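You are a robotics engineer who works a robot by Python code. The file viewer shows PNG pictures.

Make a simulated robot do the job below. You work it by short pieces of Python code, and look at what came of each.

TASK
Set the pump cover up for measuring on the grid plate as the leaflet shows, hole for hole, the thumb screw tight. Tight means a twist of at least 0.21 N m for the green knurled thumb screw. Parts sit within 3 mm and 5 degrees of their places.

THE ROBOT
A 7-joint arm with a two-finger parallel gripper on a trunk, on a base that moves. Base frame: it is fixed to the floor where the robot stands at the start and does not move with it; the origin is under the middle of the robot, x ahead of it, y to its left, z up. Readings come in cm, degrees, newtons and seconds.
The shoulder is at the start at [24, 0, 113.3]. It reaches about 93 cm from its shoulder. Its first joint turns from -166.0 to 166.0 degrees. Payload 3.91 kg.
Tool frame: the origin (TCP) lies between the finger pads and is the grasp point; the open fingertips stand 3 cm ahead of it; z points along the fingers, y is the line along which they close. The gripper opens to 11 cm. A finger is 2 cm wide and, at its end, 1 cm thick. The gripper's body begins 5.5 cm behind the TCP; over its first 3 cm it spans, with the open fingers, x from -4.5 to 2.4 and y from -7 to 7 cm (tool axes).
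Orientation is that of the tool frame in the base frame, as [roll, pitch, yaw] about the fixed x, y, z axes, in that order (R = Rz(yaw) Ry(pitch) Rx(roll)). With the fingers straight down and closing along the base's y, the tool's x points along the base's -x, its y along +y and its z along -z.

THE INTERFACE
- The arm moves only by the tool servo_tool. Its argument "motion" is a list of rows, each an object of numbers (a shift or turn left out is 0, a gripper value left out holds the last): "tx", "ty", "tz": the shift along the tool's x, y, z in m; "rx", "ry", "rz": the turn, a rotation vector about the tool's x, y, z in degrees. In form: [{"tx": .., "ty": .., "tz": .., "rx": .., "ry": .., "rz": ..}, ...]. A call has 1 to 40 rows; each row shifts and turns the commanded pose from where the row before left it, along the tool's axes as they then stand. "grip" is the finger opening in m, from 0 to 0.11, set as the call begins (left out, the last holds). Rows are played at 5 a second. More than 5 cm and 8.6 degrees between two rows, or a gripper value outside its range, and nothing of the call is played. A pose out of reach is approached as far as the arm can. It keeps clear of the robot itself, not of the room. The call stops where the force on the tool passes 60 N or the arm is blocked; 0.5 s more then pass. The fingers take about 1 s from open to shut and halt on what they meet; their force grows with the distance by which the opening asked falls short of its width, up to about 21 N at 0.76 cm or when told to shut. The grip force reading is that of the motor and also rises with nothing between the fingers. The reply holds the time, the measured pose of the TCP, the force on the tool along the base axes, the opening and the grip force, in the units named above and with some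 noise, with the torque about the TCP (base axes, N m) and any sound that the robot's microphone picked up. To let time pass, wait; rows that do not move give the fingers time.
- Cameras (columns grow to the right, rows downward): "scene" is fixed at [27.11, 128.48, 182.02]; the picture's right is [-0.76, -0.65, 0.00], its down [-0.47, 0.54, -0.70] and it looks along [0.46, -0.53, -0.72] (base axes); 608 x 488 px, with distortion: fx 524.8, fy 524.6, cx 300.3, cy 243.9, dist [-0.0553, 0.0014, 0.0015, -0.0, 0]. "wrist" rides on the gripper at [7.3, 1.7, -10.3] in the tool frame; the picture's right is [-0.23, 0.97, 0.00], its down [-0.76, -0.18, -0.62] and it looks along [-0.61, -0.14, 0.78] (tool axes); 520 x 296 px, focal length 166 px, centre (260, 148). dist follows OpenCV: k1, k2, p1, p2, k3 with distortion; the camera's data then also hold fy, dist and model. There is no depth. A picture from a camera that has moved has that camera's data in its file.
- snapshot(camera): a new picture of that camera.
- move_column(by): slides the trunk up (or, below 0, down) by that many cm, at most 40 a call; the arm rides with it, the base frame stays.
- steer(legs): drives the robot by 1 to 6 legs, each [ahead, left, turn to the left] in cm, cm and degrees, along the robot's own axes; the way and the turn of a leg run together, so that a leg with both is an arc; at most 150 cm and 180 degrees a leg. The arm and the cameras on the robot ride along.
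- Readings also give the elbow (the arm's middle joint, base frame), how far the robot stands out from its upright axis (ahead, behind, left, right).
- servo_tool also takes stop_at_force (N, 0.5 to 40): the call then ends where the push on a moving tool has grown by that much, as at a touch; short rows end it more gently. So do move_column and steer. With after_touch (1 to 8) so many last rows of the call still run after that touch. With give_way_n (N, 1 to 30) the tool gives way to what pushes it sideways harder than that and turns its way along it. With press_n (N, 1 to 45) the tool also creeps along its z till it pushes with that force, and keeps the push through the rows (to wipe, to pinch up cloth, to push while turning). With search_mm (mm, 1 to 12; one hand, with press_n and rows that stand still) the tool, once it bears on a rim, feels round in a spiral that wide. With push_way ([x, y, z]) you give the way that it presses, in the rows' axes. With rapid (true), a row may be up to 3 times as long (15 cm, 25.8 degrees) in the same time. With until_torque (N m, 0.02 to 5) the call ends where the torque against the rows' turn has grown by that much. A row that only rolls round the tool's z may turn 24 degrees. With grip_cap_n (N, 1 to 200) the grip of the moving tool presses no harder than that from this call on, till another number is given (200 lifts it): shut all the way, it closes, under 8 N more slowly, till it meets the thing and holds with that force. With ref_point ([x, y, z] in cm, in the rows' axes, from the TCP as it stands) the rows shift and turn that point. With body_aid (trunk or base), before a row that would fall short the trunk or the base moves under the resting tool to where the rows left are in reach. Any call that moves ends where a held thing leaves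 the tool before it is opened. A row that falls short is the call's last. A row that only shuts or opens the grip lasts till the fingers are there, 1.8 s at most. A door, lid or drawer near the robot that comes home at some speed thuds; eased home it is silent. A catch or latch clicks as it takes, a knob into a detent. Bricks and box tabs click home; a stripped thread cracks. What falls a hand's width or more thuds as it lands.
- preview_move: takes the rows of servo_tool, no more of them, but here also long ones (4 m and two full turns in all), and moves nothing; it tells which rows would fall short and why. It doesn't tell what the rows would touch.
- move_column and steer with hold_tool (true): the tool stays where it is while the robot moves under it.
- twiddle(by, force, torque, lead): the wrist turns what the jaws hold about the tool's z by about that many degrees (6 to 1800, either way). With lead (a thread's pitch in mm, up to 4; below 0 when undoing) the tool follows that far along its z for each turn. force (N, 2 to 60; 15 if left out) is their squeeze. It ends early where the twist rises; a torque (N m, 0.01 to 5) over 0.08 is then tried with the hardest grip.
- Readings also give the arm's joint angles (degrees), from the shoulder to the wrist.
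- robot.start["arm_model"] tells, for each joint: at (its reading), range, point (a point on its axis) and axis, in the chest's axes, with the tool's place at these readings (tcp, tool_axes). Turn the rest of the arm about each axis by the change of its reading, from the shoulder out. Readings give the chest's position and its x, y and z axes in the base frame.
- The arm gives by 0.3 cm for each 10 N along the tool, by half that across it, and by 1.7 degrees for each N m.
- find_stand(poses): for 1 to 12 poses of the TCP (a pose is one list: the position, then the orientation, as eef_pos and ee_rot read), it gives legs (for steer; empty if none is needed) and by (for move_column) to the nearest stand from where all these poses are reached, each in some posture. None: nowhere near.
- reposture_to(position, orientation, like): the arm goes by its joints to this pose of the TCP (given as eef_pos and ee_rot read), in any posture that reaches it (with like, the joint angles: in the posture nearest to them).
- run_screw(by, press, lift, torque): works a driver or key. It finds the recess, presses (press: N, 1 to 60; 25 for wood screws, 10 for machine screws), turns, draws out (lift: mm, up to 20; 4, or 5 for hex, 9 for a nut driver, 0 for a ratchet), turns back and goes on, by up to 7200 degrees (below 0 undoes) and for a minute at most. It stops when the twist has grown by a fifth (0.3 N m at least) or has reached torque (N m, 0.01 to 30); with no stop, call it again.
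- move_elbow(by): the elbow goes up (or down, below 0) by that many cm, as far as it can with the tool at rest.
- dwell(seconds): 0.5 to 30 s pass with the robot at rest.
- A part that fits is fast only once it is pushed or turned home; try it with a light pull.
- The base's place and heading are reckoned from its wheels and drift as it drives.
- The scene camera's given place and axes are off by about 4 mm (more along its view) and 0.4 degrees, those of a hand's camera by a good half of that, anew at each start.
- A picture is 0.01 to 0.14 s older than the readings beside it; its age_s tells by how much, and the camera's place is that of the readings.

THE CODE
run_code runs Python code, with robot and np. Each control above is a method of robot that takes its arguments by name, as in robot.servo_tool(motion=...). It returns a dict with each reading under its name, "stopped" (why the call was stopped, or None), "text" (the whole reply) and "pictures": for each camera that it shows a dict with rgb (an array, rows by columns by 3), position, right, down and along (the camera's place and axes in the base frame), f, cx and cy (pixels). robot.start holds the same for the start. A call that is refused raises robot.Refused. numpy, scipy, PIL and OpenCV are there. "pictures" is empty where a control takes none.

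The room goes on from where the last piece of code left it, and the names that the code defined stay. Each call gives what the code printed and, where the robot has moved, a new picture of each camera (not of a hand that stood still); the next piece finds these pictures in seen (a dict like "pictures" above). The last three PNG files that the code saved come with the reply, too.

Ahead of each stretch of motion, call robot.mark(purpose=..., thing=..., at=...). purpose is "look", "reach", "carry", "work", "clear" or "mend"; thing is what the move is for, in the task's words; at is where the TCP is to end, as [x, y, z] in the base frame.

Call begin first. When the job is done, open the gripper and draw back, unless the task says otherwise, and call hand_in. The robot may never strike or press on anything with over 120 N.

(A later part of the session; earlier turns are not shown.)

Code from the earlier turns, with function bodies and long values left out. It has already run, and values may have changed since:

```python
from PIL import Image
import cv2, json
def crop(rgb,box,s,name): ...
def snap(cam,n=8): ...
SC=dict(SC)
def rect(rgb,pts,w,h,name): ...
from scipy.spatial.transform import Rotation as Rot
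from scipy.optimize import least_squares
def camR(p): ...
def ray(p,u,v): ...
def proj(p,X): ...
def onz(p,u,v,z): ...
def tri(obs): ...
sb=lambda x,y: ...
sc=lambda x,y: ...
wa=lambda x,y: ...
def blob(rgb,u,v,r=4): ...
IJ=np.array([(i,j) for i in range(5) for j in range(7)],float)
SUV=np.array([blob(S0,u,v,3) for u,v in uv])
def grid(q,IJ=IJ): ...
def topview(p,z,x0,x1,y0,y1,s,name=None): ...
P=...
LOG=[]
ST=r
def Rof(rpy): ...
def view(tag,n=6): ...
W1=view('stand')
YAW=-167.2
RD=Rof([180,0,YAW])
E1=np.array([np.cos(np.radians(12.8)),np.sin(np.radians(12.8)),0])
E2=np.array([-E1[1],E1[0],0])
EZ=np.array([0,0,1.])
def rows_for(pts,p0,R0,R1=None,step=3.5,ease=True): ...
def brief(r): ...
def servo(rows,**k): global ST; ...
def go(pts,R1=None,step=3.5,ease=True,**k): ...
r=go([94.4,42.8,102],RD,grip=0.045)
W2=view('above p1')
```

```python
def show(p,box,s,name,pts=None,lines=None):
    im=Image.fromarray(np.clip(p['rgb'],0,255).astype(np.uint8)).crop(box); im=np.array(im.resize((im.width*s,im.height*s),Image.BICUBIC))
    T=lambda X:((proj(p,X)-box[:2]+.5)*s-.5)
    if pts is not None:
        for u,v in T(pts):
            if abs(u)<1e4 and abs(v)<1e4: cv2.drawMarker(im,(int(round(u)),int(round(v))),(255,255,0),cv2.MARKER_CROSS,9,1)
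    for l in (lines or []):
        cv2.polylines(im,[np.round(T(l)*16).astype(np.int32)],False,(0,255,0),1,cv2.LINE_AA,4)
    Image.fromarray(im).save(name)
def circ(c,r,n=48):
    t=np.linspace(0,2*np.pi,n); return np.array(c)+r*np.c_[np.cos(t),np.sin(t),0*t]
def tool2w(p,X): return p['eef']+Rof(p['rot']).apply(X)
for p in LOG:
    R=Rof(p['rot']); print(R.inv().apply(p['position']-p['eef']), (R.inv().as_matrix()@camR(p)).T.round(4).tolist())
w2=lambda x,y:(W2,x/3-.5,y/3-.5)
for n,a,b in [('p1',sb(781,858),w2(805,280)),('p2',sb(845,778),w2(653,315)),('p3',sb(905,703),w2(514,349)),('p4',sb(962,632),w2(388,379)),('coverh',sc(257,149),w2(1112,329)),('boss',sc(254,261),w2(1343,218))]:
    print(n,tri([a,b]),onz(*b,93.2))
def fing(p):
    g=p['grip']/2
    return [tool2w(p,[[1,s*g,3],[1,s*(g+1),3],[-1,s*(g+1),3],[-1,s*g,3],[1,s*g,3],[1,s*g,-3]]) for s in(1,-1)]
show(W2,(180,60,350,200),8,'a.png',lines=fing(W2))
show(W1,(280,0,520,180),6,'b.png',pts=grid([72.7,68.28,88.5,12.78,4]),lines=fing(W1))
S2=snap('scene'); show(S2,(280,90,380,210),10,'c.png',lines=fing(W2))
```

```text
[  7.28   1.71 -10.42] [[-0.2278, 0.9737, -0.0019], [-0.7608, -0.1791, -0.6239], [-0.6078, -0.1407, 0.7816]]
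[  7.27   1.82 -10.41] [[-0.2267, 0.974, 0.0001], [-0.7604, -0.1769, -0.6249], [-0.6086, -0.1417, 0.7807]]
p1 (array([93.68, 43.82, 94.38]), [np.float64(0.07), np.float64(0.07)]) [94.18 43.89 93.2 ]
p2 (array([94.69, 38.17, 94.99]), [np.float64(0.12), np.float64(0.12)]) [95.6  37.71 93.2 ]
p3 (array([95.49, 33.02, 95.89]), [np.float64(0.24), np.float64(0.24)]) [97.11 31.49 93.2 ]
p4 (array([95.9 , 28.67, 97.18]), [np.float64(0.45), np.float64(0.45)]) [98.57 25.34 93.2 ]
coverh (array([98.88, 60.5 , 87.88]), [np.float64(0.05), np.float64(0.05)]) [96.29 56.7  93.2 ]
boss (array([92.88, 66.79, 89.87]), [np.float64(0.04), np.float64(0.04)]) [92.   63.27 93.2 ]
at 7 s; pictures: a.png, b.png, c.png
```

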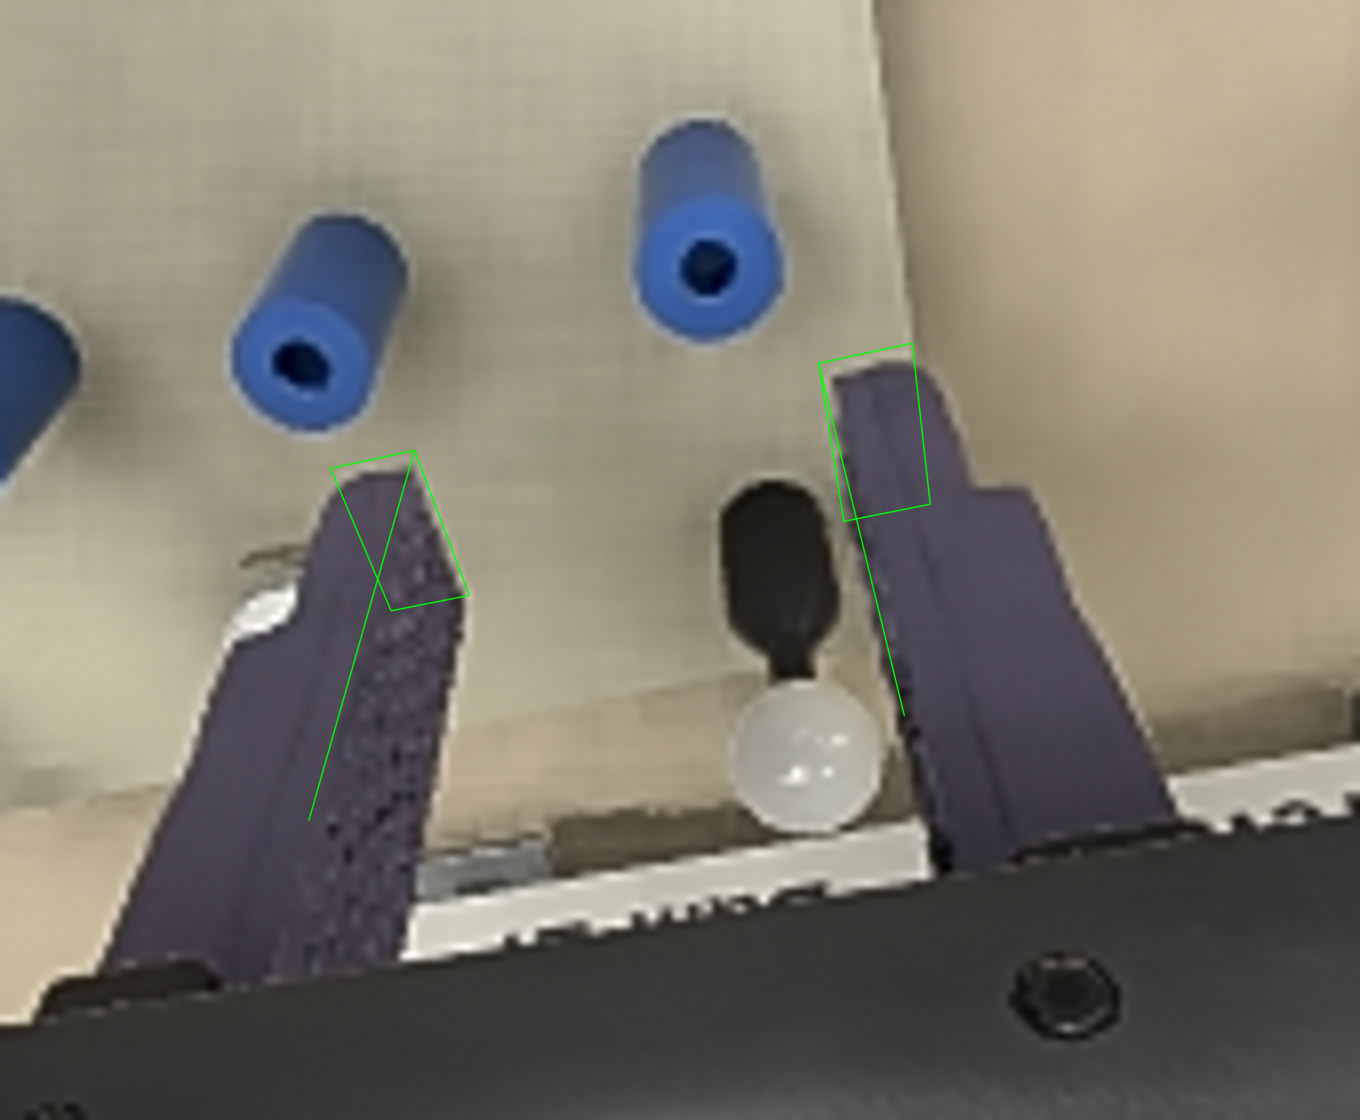

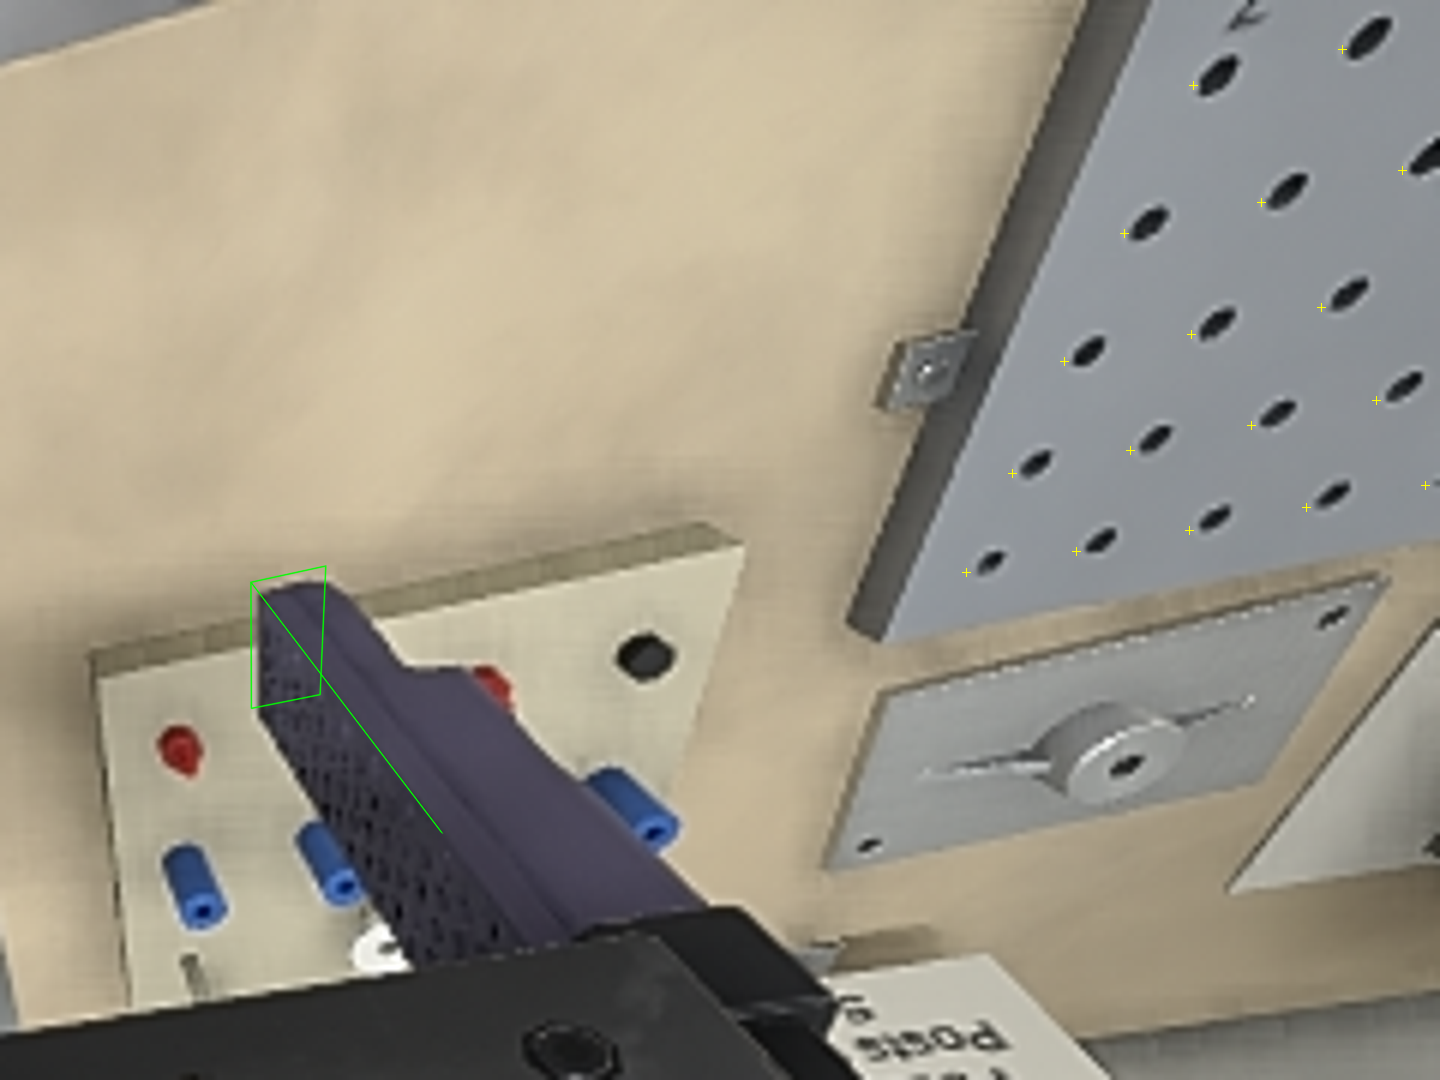

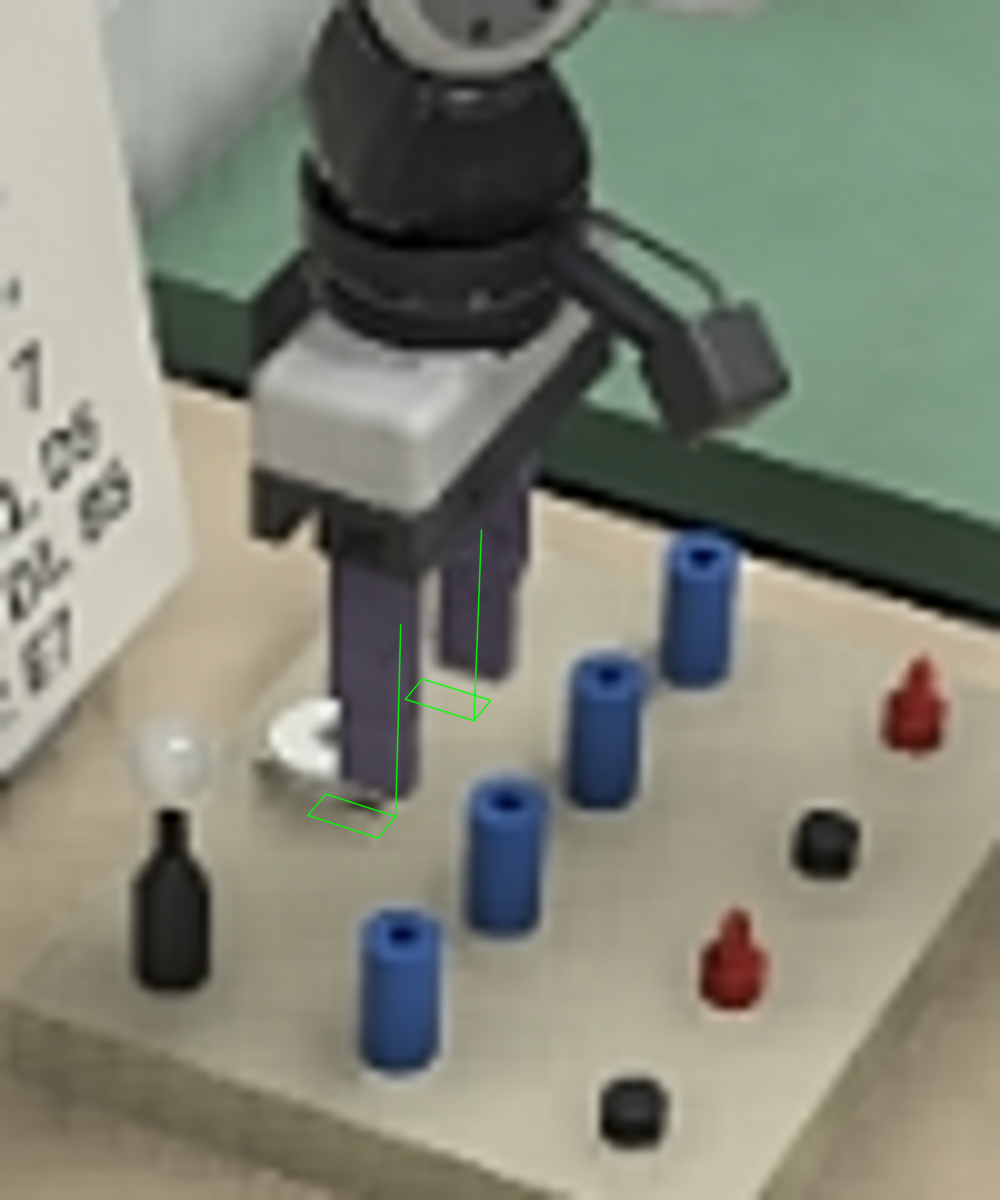

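```python
for i in range(3):
    p=robot.snapshot(camera='wrist')['pictures']['wrist']; print(p['position'],p['along'].tolist())
print(seen['wrist']['position'], r['pictures'].keys())
SC['tag']='scene'
OBS=[] # (pic,name,u,v,sigma)
def add(name,a,refine=0,sig=0.3):
    p,u,v=a
    if refine: u,v=blob(p['rgb'],u,v,refine)
    OBS.append((p,name,u,v,sig))
for ij,(u,v) in zip(IJ,SUV): add(tuple(ij),(SC,u,v),sig=0.15)
w1=lambda x,y:(W1,280+x/6-.5,y/6-.5)
for ij,xy in {(0,6):(1218,75),(0,5):(1369,37),(1,6):(1148,223),(1,5):(1287,190),(2,6):(1087,351),(2,5):(1216,323),(2,4):(1349,294),(3,6):(1035,463),(3,5):(1154,438),(3,4):(1277,412),(3,3):(1403,386),(4,6):(989,562),(4,5):(1100,540),(4,4):(1214,517),(4,3):(1332,494)}.items():
    add(ij,w1(*xy),5,0.2)
for n,a,b in [('p1',sb(781,858),w2(805,280)),('p2',sb(845,778),w2(653,315)),('p3',sb(905,703),w2(514,349)),('p4',sb(962,632),w2(388,379)),('chD5',sc(257,149),w2(1112,329)),('boss',sc(254,261),w2(1343,218))]:
    add(n,a); add(n,b)
add('p1',w1(654,832));add('p3',w1(345,887));add('p4',w1(203,911));add('chD5',w1(868,846));add('boss',w1(1126,766));add('chB1',w1(1332,616));add('chB1',sc(257,461))
add('k1',w2(763,64));add('k1',w1(650,660),sig=.6);add('k1',sb(920,958),sig=.6)
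add('k2',w2(448,160),sig=.5);add('k2',sb(1036,798),sig=.6)
add('r1',w2(587,117),sig=.6);add('r1',sb(982,846),sig=.6)
add('r2',w2(274,211),sig=.6);add('r2',sb(1094,694),sig=.6);add('r2',w1(192,775),sig=.6)
add('tc1',w2(186,111),sig=.5);add('tc1',w1(98,680),sig=.5);add('tc1',sb(1187,733),sig=.5)
add('tc2',w1(744,545),sig=.5);add('tc2',sb(972,1050),sig=.5)
add('ball',w2(842,463));add('ball',sb(645,757))
MT=np.array([7.28,1.75,-10.41]); MR=np.array([[-0.2273,0.9738,-0.001],[-0.7606,-0.178,-0.6244],[-0.6082,-0.1412,0.7811]]).T
def corr(p,m):
    q=dict(p); R=camR(p); q['position']=p['position']+R@m[:3]; Rn=R@Rot.from_rotvec(np.radians(m[3:])).as_matrix()
    q['right'],q['down'],q['along']=Rn.T; return q
PT={}; GQ=np.array([72.5,69.3,88.5,12.8]); MW=np.zeros(6); MS=np.zeros(6)
TOOLCAM=dict(position=MT,right=MR[:,0],down=MR[:,1],along=MR[:,2],f=165.9,cx=260.,cy=148.)
TOBS=[] # tool-frame point, u, v, sigma
def bundle(verbose=True):
    global GQ,MW,MS
    names=sorted({o[1] for o in OBS if isinstance(o[1],str)})
    pics=list({id(o[0]):o[0] for o in OBS}.values()); wp=[p for p in pics if 'dist' not in p]
    for n in names:
        if n not in PT:
            o=[o for o in OBS if o[1]==n][0]; PT[n]=onz(o[0],o[2],o[3],92)
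    x0=np.r_[GQ,MW,MS,np.concatenate([PT[n] for n in names]),np.zeros(6*len(wp))]; k0=16+3*len(names)
    grp=[[o for o in OBS if o[0] is p] for p in pics]
    def res(x):
        P=dict(zip(names,x[16:k0].reshape(-1,3))); out=[]; d={id(p):x[k0+6*i:k0+6*i+6] for i,p in enumerate(wp)}
        for p,g in zip(pics,grp):
            q=corr(p,x[10:16] if 'dist' in p else x[4:10]+d[id(p)])
            X=np.array([P[o[1]] if isinstance(o[1],str) else grid([*x[:4],4.0],np.array(o[1],float))[0] for o in g])
            a=np.array([o[2:] for o in g]); out.append(((proj(q,X)-a[:,:2])/a[:,2:]).ravel())
        for X,u,v,s in TOBS: out.append((proj(corr(TOOLCAM,x[4:10]),X)[0]-[u,v])/s)
        out+= [x[4:10]/0.25, x[10:16]/2, x[k0:]/np.tile([.015]*3+[.03]*3,len(wp))]
        out.append(np.array([P['p%d'%i][2]-P['p1'][2] for i in(2,3,4)]+[P['k1'][2]-P['k2'][2],P['r1'][2]-P['r2'][2],P['chD5'][2]-P['chB1'][2]])/0.01)
        return np.concatenate(out)
    f=least_squares(res,x0,loss='soft_l1'); x=f.x; GQ,MW,MS=x[:4],x[4:10],x[10:16]
    PT.update(zip(names,x[16:k0].reshape(-1,3)))
    print('rms',np.std(f.fun).round(2),'grid',GQ,'MW',MW,'MS',MS)
    if verbose:
        for n in names: print(n,PT[n],(np.array([E1,E2])@PT[n]))
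bundle()
```

```text
[ 87.13  43.06 112.44] [0.6225, -0.0053, -0.7826]
[ 87.13  43.06 112.44] [0.6225, -0.0053, -0.7826]
[ 87.13  43.06 112.44] [0.6225, -0.0053, -0.7826]
[ 87.13  43.06 112.44] dict_keys([])
rms 0.43 grid [72.37 69.21 88.16 13.4 ] MW [-0.    0.01  0.02 -0.13 -0.04 -0.04] MS [ 0.33  0.23 -0.76 -0.31 -0.39 -0.48]
ball [101.12  45.53  96.12] [108.7   21.99]
boss [93.11 67.62 88.98] [105.78  45.32]
chB1 [86.77 73.98 86.74] [101.01  52.92]
chD5 [99.39 61.21 86.74] [110.48  37.67]
k1 [87.6  42.29 89.75] [94.79 21.83]
k2 [90.6  29.58 89.75] [94.9   8.78]
p1 [94.4  43.88 92.74] [101.78  21.88]
p2 [95.88 37.55 92.74] [101.82  15.37]
p3 [97.45 31.16 92.74] [101.93   8.79]
p4 [98.94 24.85 92.74] [101.99   2.31]
r1 [89.01 36.16 91.7 ] [94.81 15.55]
r2 [92.01 23.23 91.7 ] [94.87  2.26]
tc1 [89.   19.2  88.67] [91.04 -0.99]
tc2 [82.97 44.43 88.67] [90.75 24.94]
at 7 s; pictures: none, as the robot has not moved
```

```python
YAW=-166.6; RD=Rof([180,0,YAW])
E1=np.array([np.cos(np.radians(13.4)),np.sin(np.radians(13.4)),0]); E2=np.array([-E1[1],E1[0],0])
def campose(p=None):
    p=p or robot.snapshot(camera='wrist')['pictures']['wrist']
    R=Rot.from_matrix(camR(p)@MR.T); return p['position']-R.apply(MT),R
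go([[94.4,43.85,98],[94.4,43.85,93.2]],RD,step=2.5)
W3=view('at p1'); c=campose(W3); print(c[0],c[1].as_euler('xyz',degrees=True))
show(corr(W3,MW),(180,60,350,200),8,'a.png',lines=[circ(PT['p1'],.9),circ(PT['p1']-4*EZ,.9)],pts=PT['p1'])
show(corr(W3,MW),(0,0,520,296),3,'b.png',pts=list(PT.values()))
```

```text
t 8.1 pos [94.43, 43.98, 93.15] rot [179.7, 0.1, -166.6] F [0.0, -0.2, 0.1] T [0.01, -0.03, -0.05] w 4.56 0.0 stop None
   | joints allow a turn about the tool's z of: [130.0, -210.0]
[94.3  43.8  93.12] [ 179.83    0.06 -166.6 ]
at 8 s; pictures: scene, wrist, a.png, b.png
```

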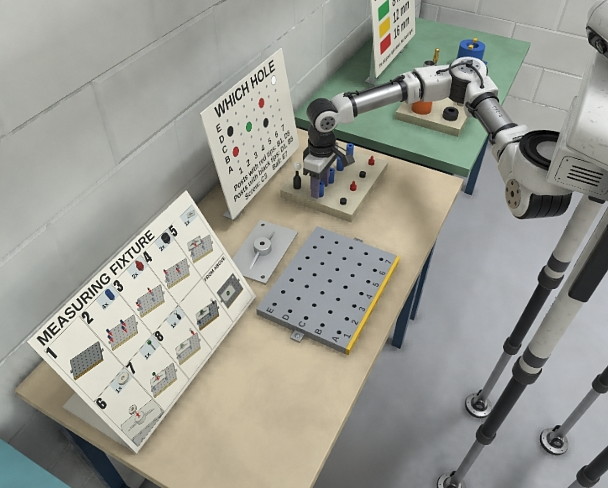

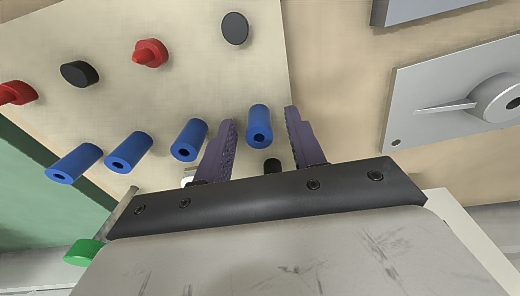

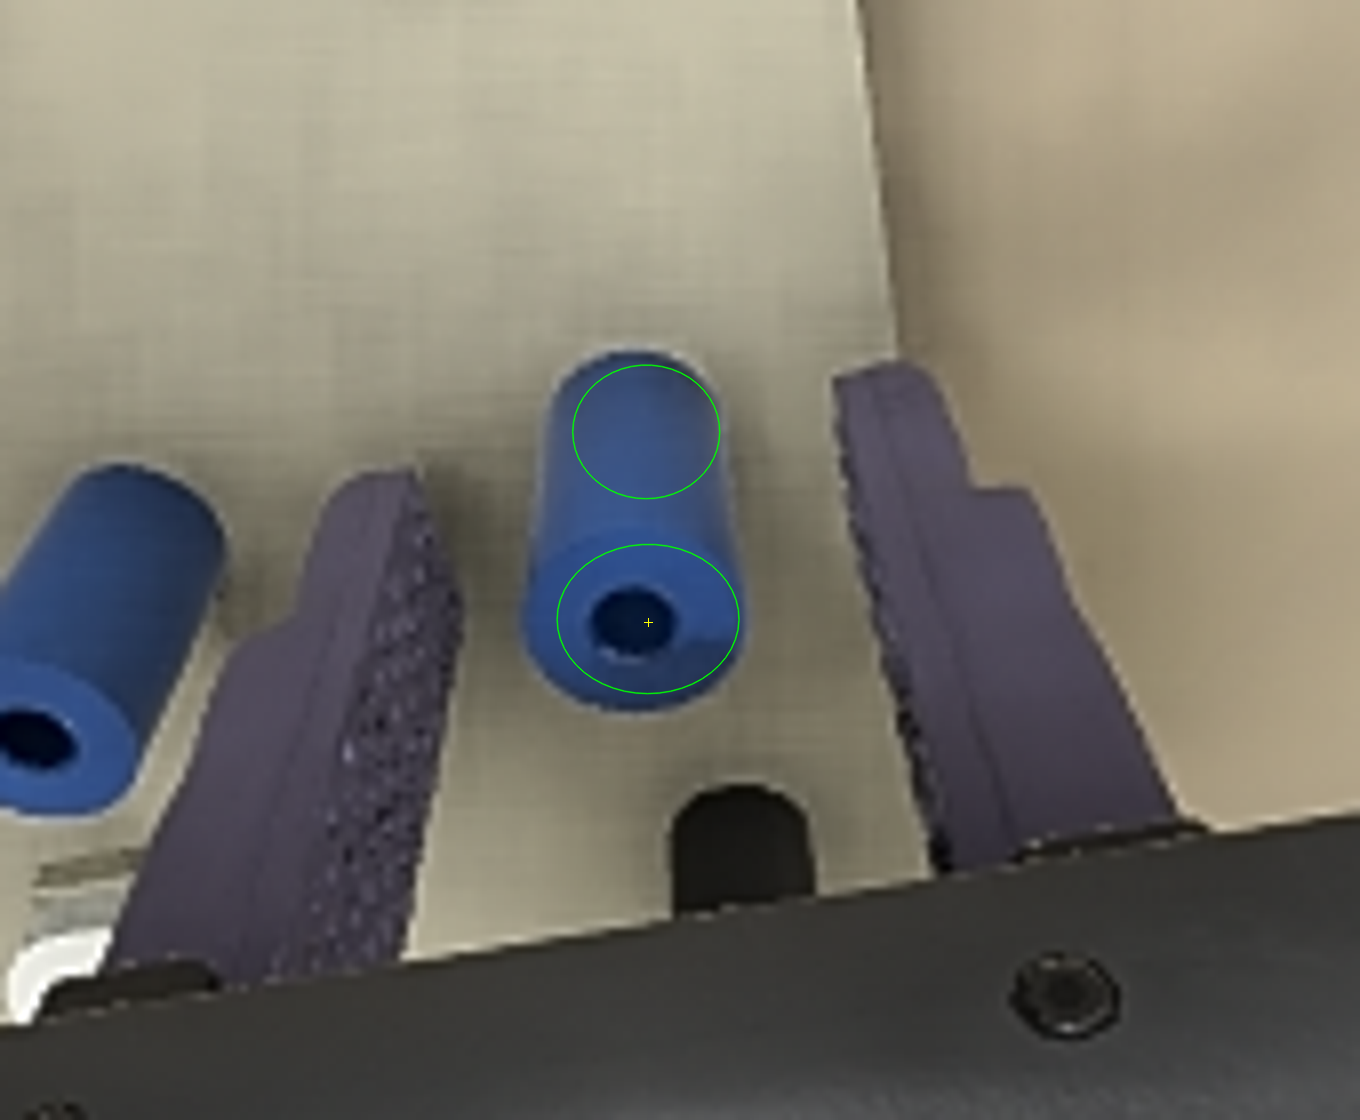

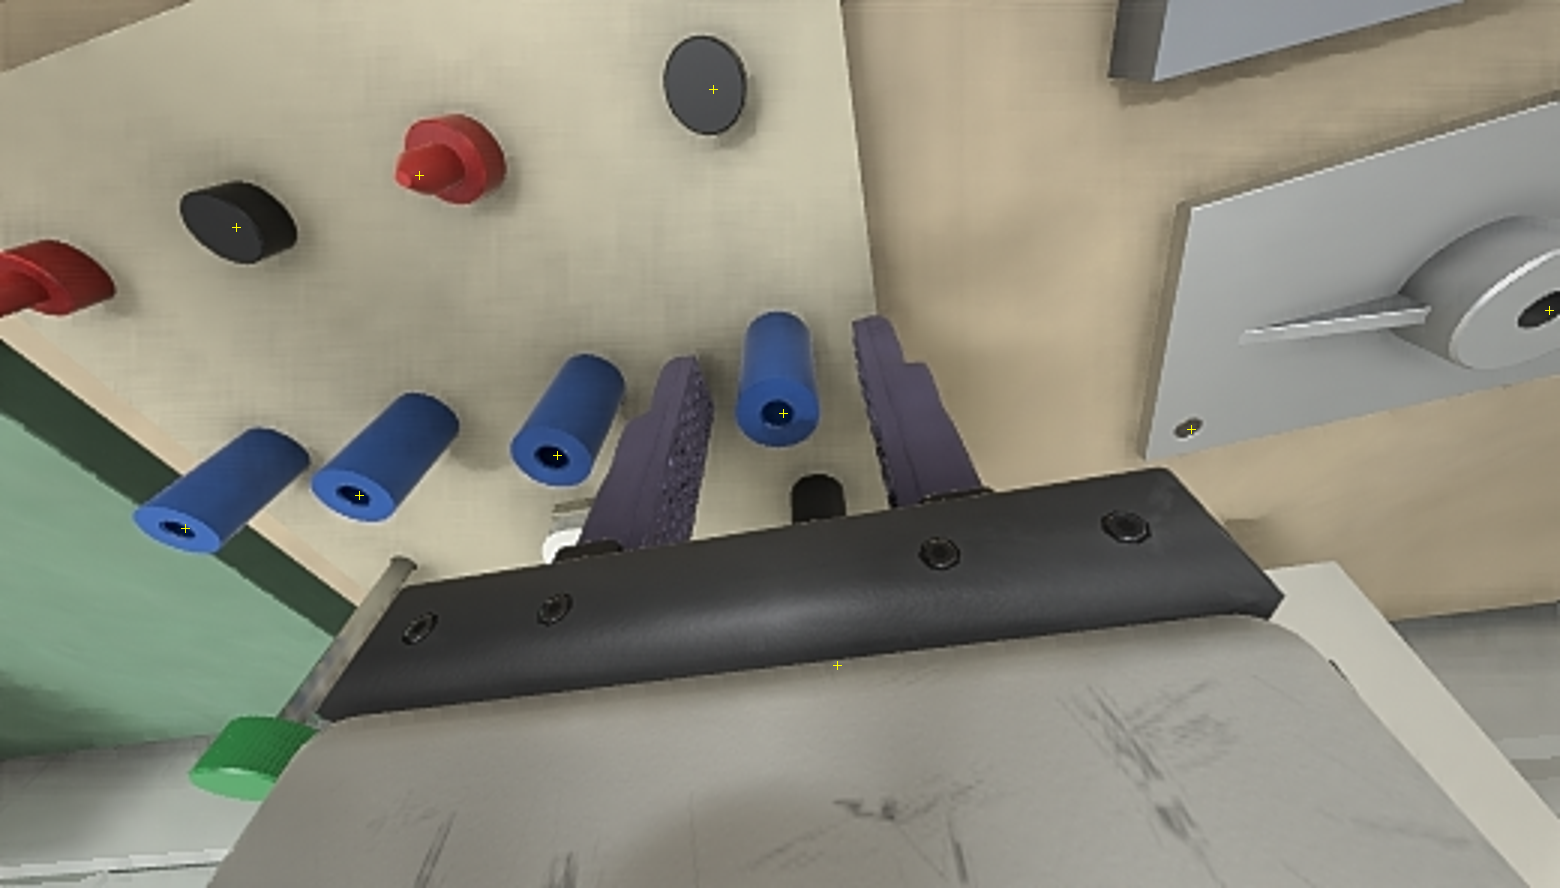

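```python
w3=lambda x,y:(W3,x/3-.5,y/3-.5)
add('p1',(W3,180+633/8-.5,60+621/8-.5));add('p2',w3(552,456));add('p3',w3(353,495));add('p4',w3(177,529));add('k1',w3(705,86));add('k2',w3(221,227),sig=.5);add('r1',w3(405,177),sig=.5);add('chD5',w3(1188,428))
Z=[dict(tx=0,ty=0,tz=0)]
servo(Z,grip=0.0)
W4=view('gripped p1'); c=campose(W4); print(c[0],c[1].as_euler('xyz',degrees=True))
robot.mark(purpose='carry',thing='first blue post to hole B1',at=[66.6,76.1,92.7])
servo([dict(tz=-.005),dict(tz=-.01),dict(tz=-.015),dict(tz=-.015)])
W5=view('lifted p1'); c=campose(W5); print(c[0],c[1].as_euler('xyz',degrees=True))
show(W4,(200,70,320,170),8,'a.png');show(W5,(200,70,320,170),8,'b.png')
S=snap('scene'); show(S,(290,140,360,210),14,'c.png')
```

```text
t 9.0 pos [94.44, 43.98, 93.16] rot [179.7, 0.1, -166.6] F [-0.5, 1.2, -0.3] T [0.02, -0.02, -0.02] w 2.16 20.9 stop None
   | mean force: [-0.16, -0.01, 0.12]
   | joints allow a turn about the tool's z of: [130.0, -210.0]
[94.3  43.8  93.13] [ 179.82    0.07 -166.6 ]
t 10.2 pos [94.36, 43.86, 97.94] rot [179.7, 0.1, -166.6] F [-0.4, -0.9, -0.9] T [0.01, -0.02, -0.01] w 2.14 21.2 stop None
   | joints allow a turn about the tool's z of: [130.0, -210.0]
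[94.3  43.94 97.76] [ 179.87    0.19 -166.59]
at 10 s; pictures: scene, wrist, a.png, b.png, c.png
```

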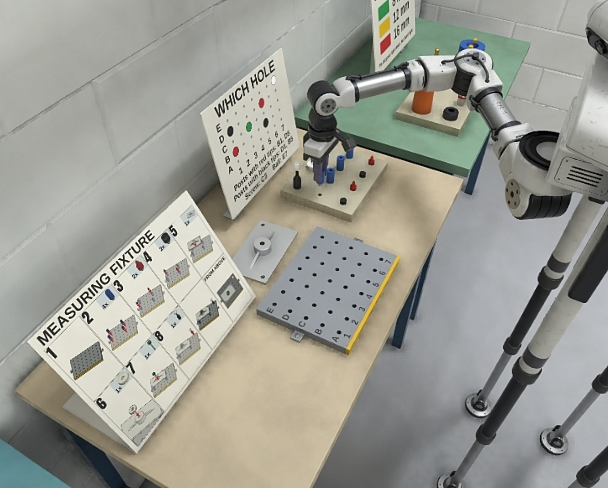

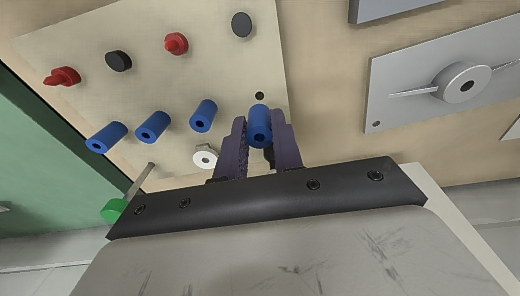

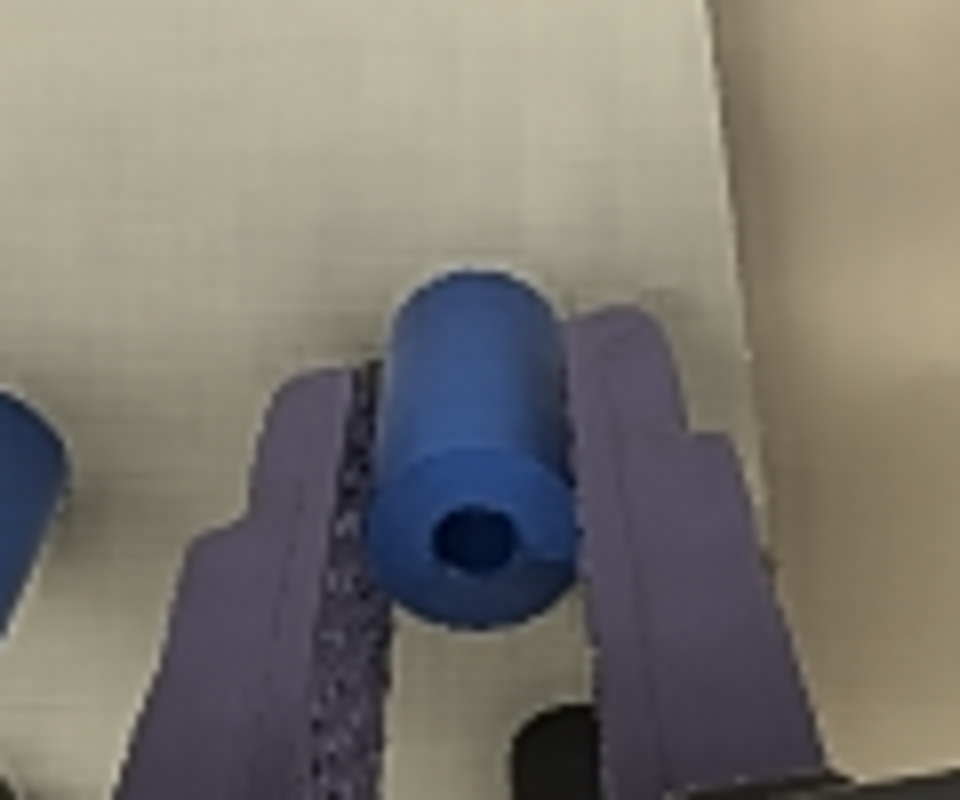

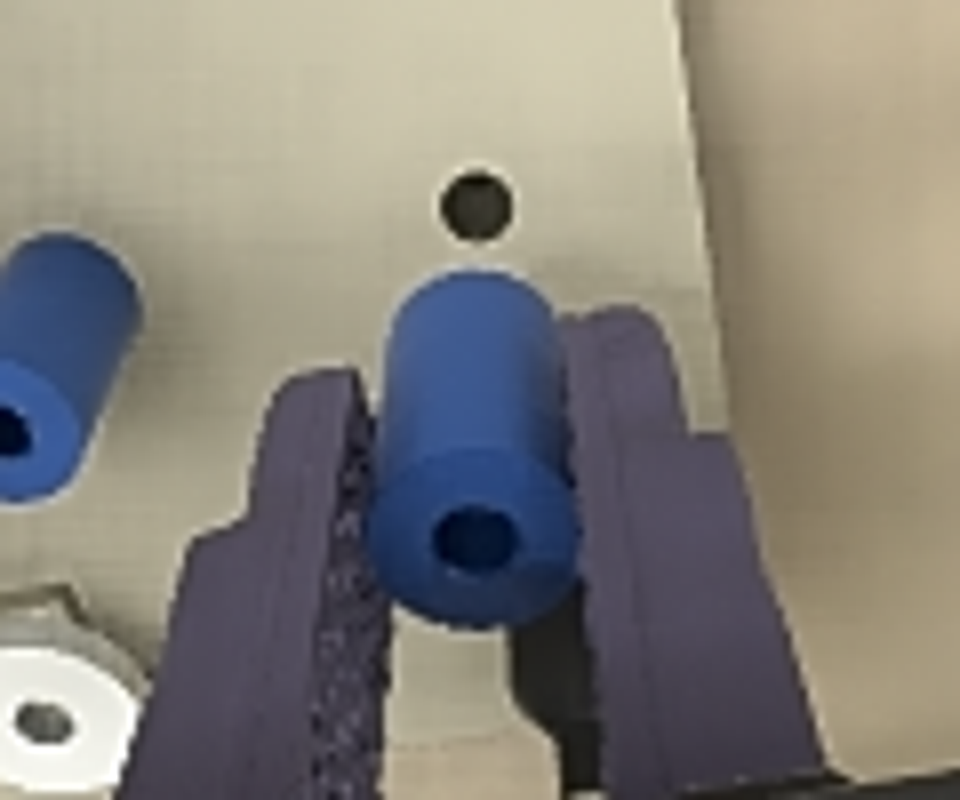

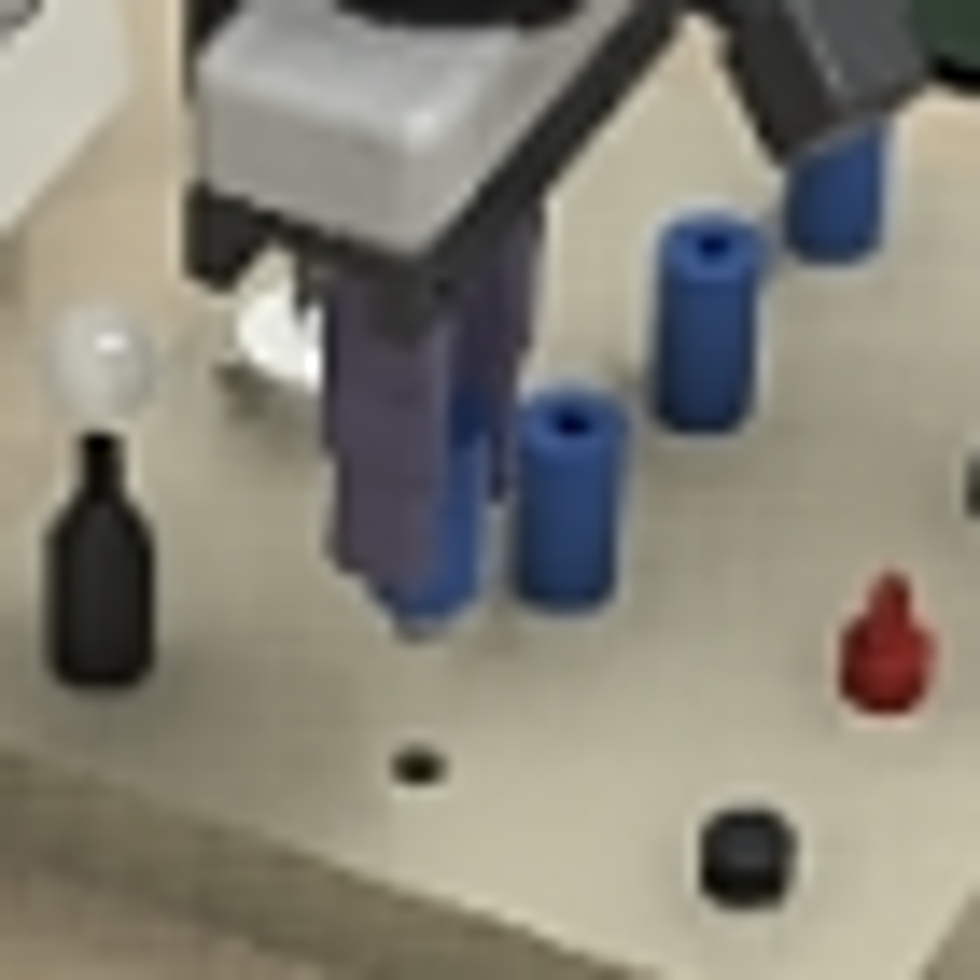

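```python
CP=np.array([94.36,43.9,97.75]); CR=Rof([179.8,0.1,-166.6])
def servo(rows,**k):
    global ST,CP,CR
    ST=robot.servo_tool(motion=rows,**k); brief(ST)
    for w in rows:
        CP=CP+CR.apply([w.get('t'+a,0)*100 for a in 'xyz']); CR=CR*Rot.from_rotvec(np.radians([w.get('r'+a,0) for a in 'xyz']))
    if ST['stopped'] or any(a in k for a in('press_n','give_way_n')): resync()
    print('   cmd',CP,CR.as_euler('xyz',degrees=True))
    return ST
def resync():
    global CP,CR
    c=campose(); CP=(c[0]+ST['eef_pos'])/2
def go(pts,R1=None,step=3.5,ease=True,**k):
    if np.ndim(pts)==1: pts=[pts]
    return servo(rows_for(pts,CP,CR,R1,step,ease),**k)
def hole(n): return grid([*GQ,4.0],np.array(['ABCDE'.index(n[0]),int(n[1])-1],float))[0]
h=hole('B1'); print(h)
go([[74,67.5,97.7],[h[0],h[1],95.2]],RD,step=4.5)
W6=view('above B1'); c=campose(W6); print(c[0],c[1].as_euler('xyz',degrees=True))
show(corr(W6,MW),(0,0,520,296),3,'a.png',pts=grid([*GQ,4]))
show(corr(W5,MW),(0,0,520,296),3,'b.png',pts=list(PT.values()))
```

```text
[66.63 76.07 88.16]
t 13.3 pos [66.56, 76.01, 95.05] rot [-180.0, 0.2, -166.7] F [-0.2, 0.5, -0.3] T [0.0, 0.01, 0.0] w 2.14 21.0 stop None
   | joints allow a turn about the tool's z of: [70.0, -270.0]
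   cmd [66.63 76.07 95.2 ] [ 180.     0.  -166.6]
[66.65 76.03 95.05] [-179.91    0.09 -166.65]
at 13 s; pictures: scene, wrist, a.png, b.png
```

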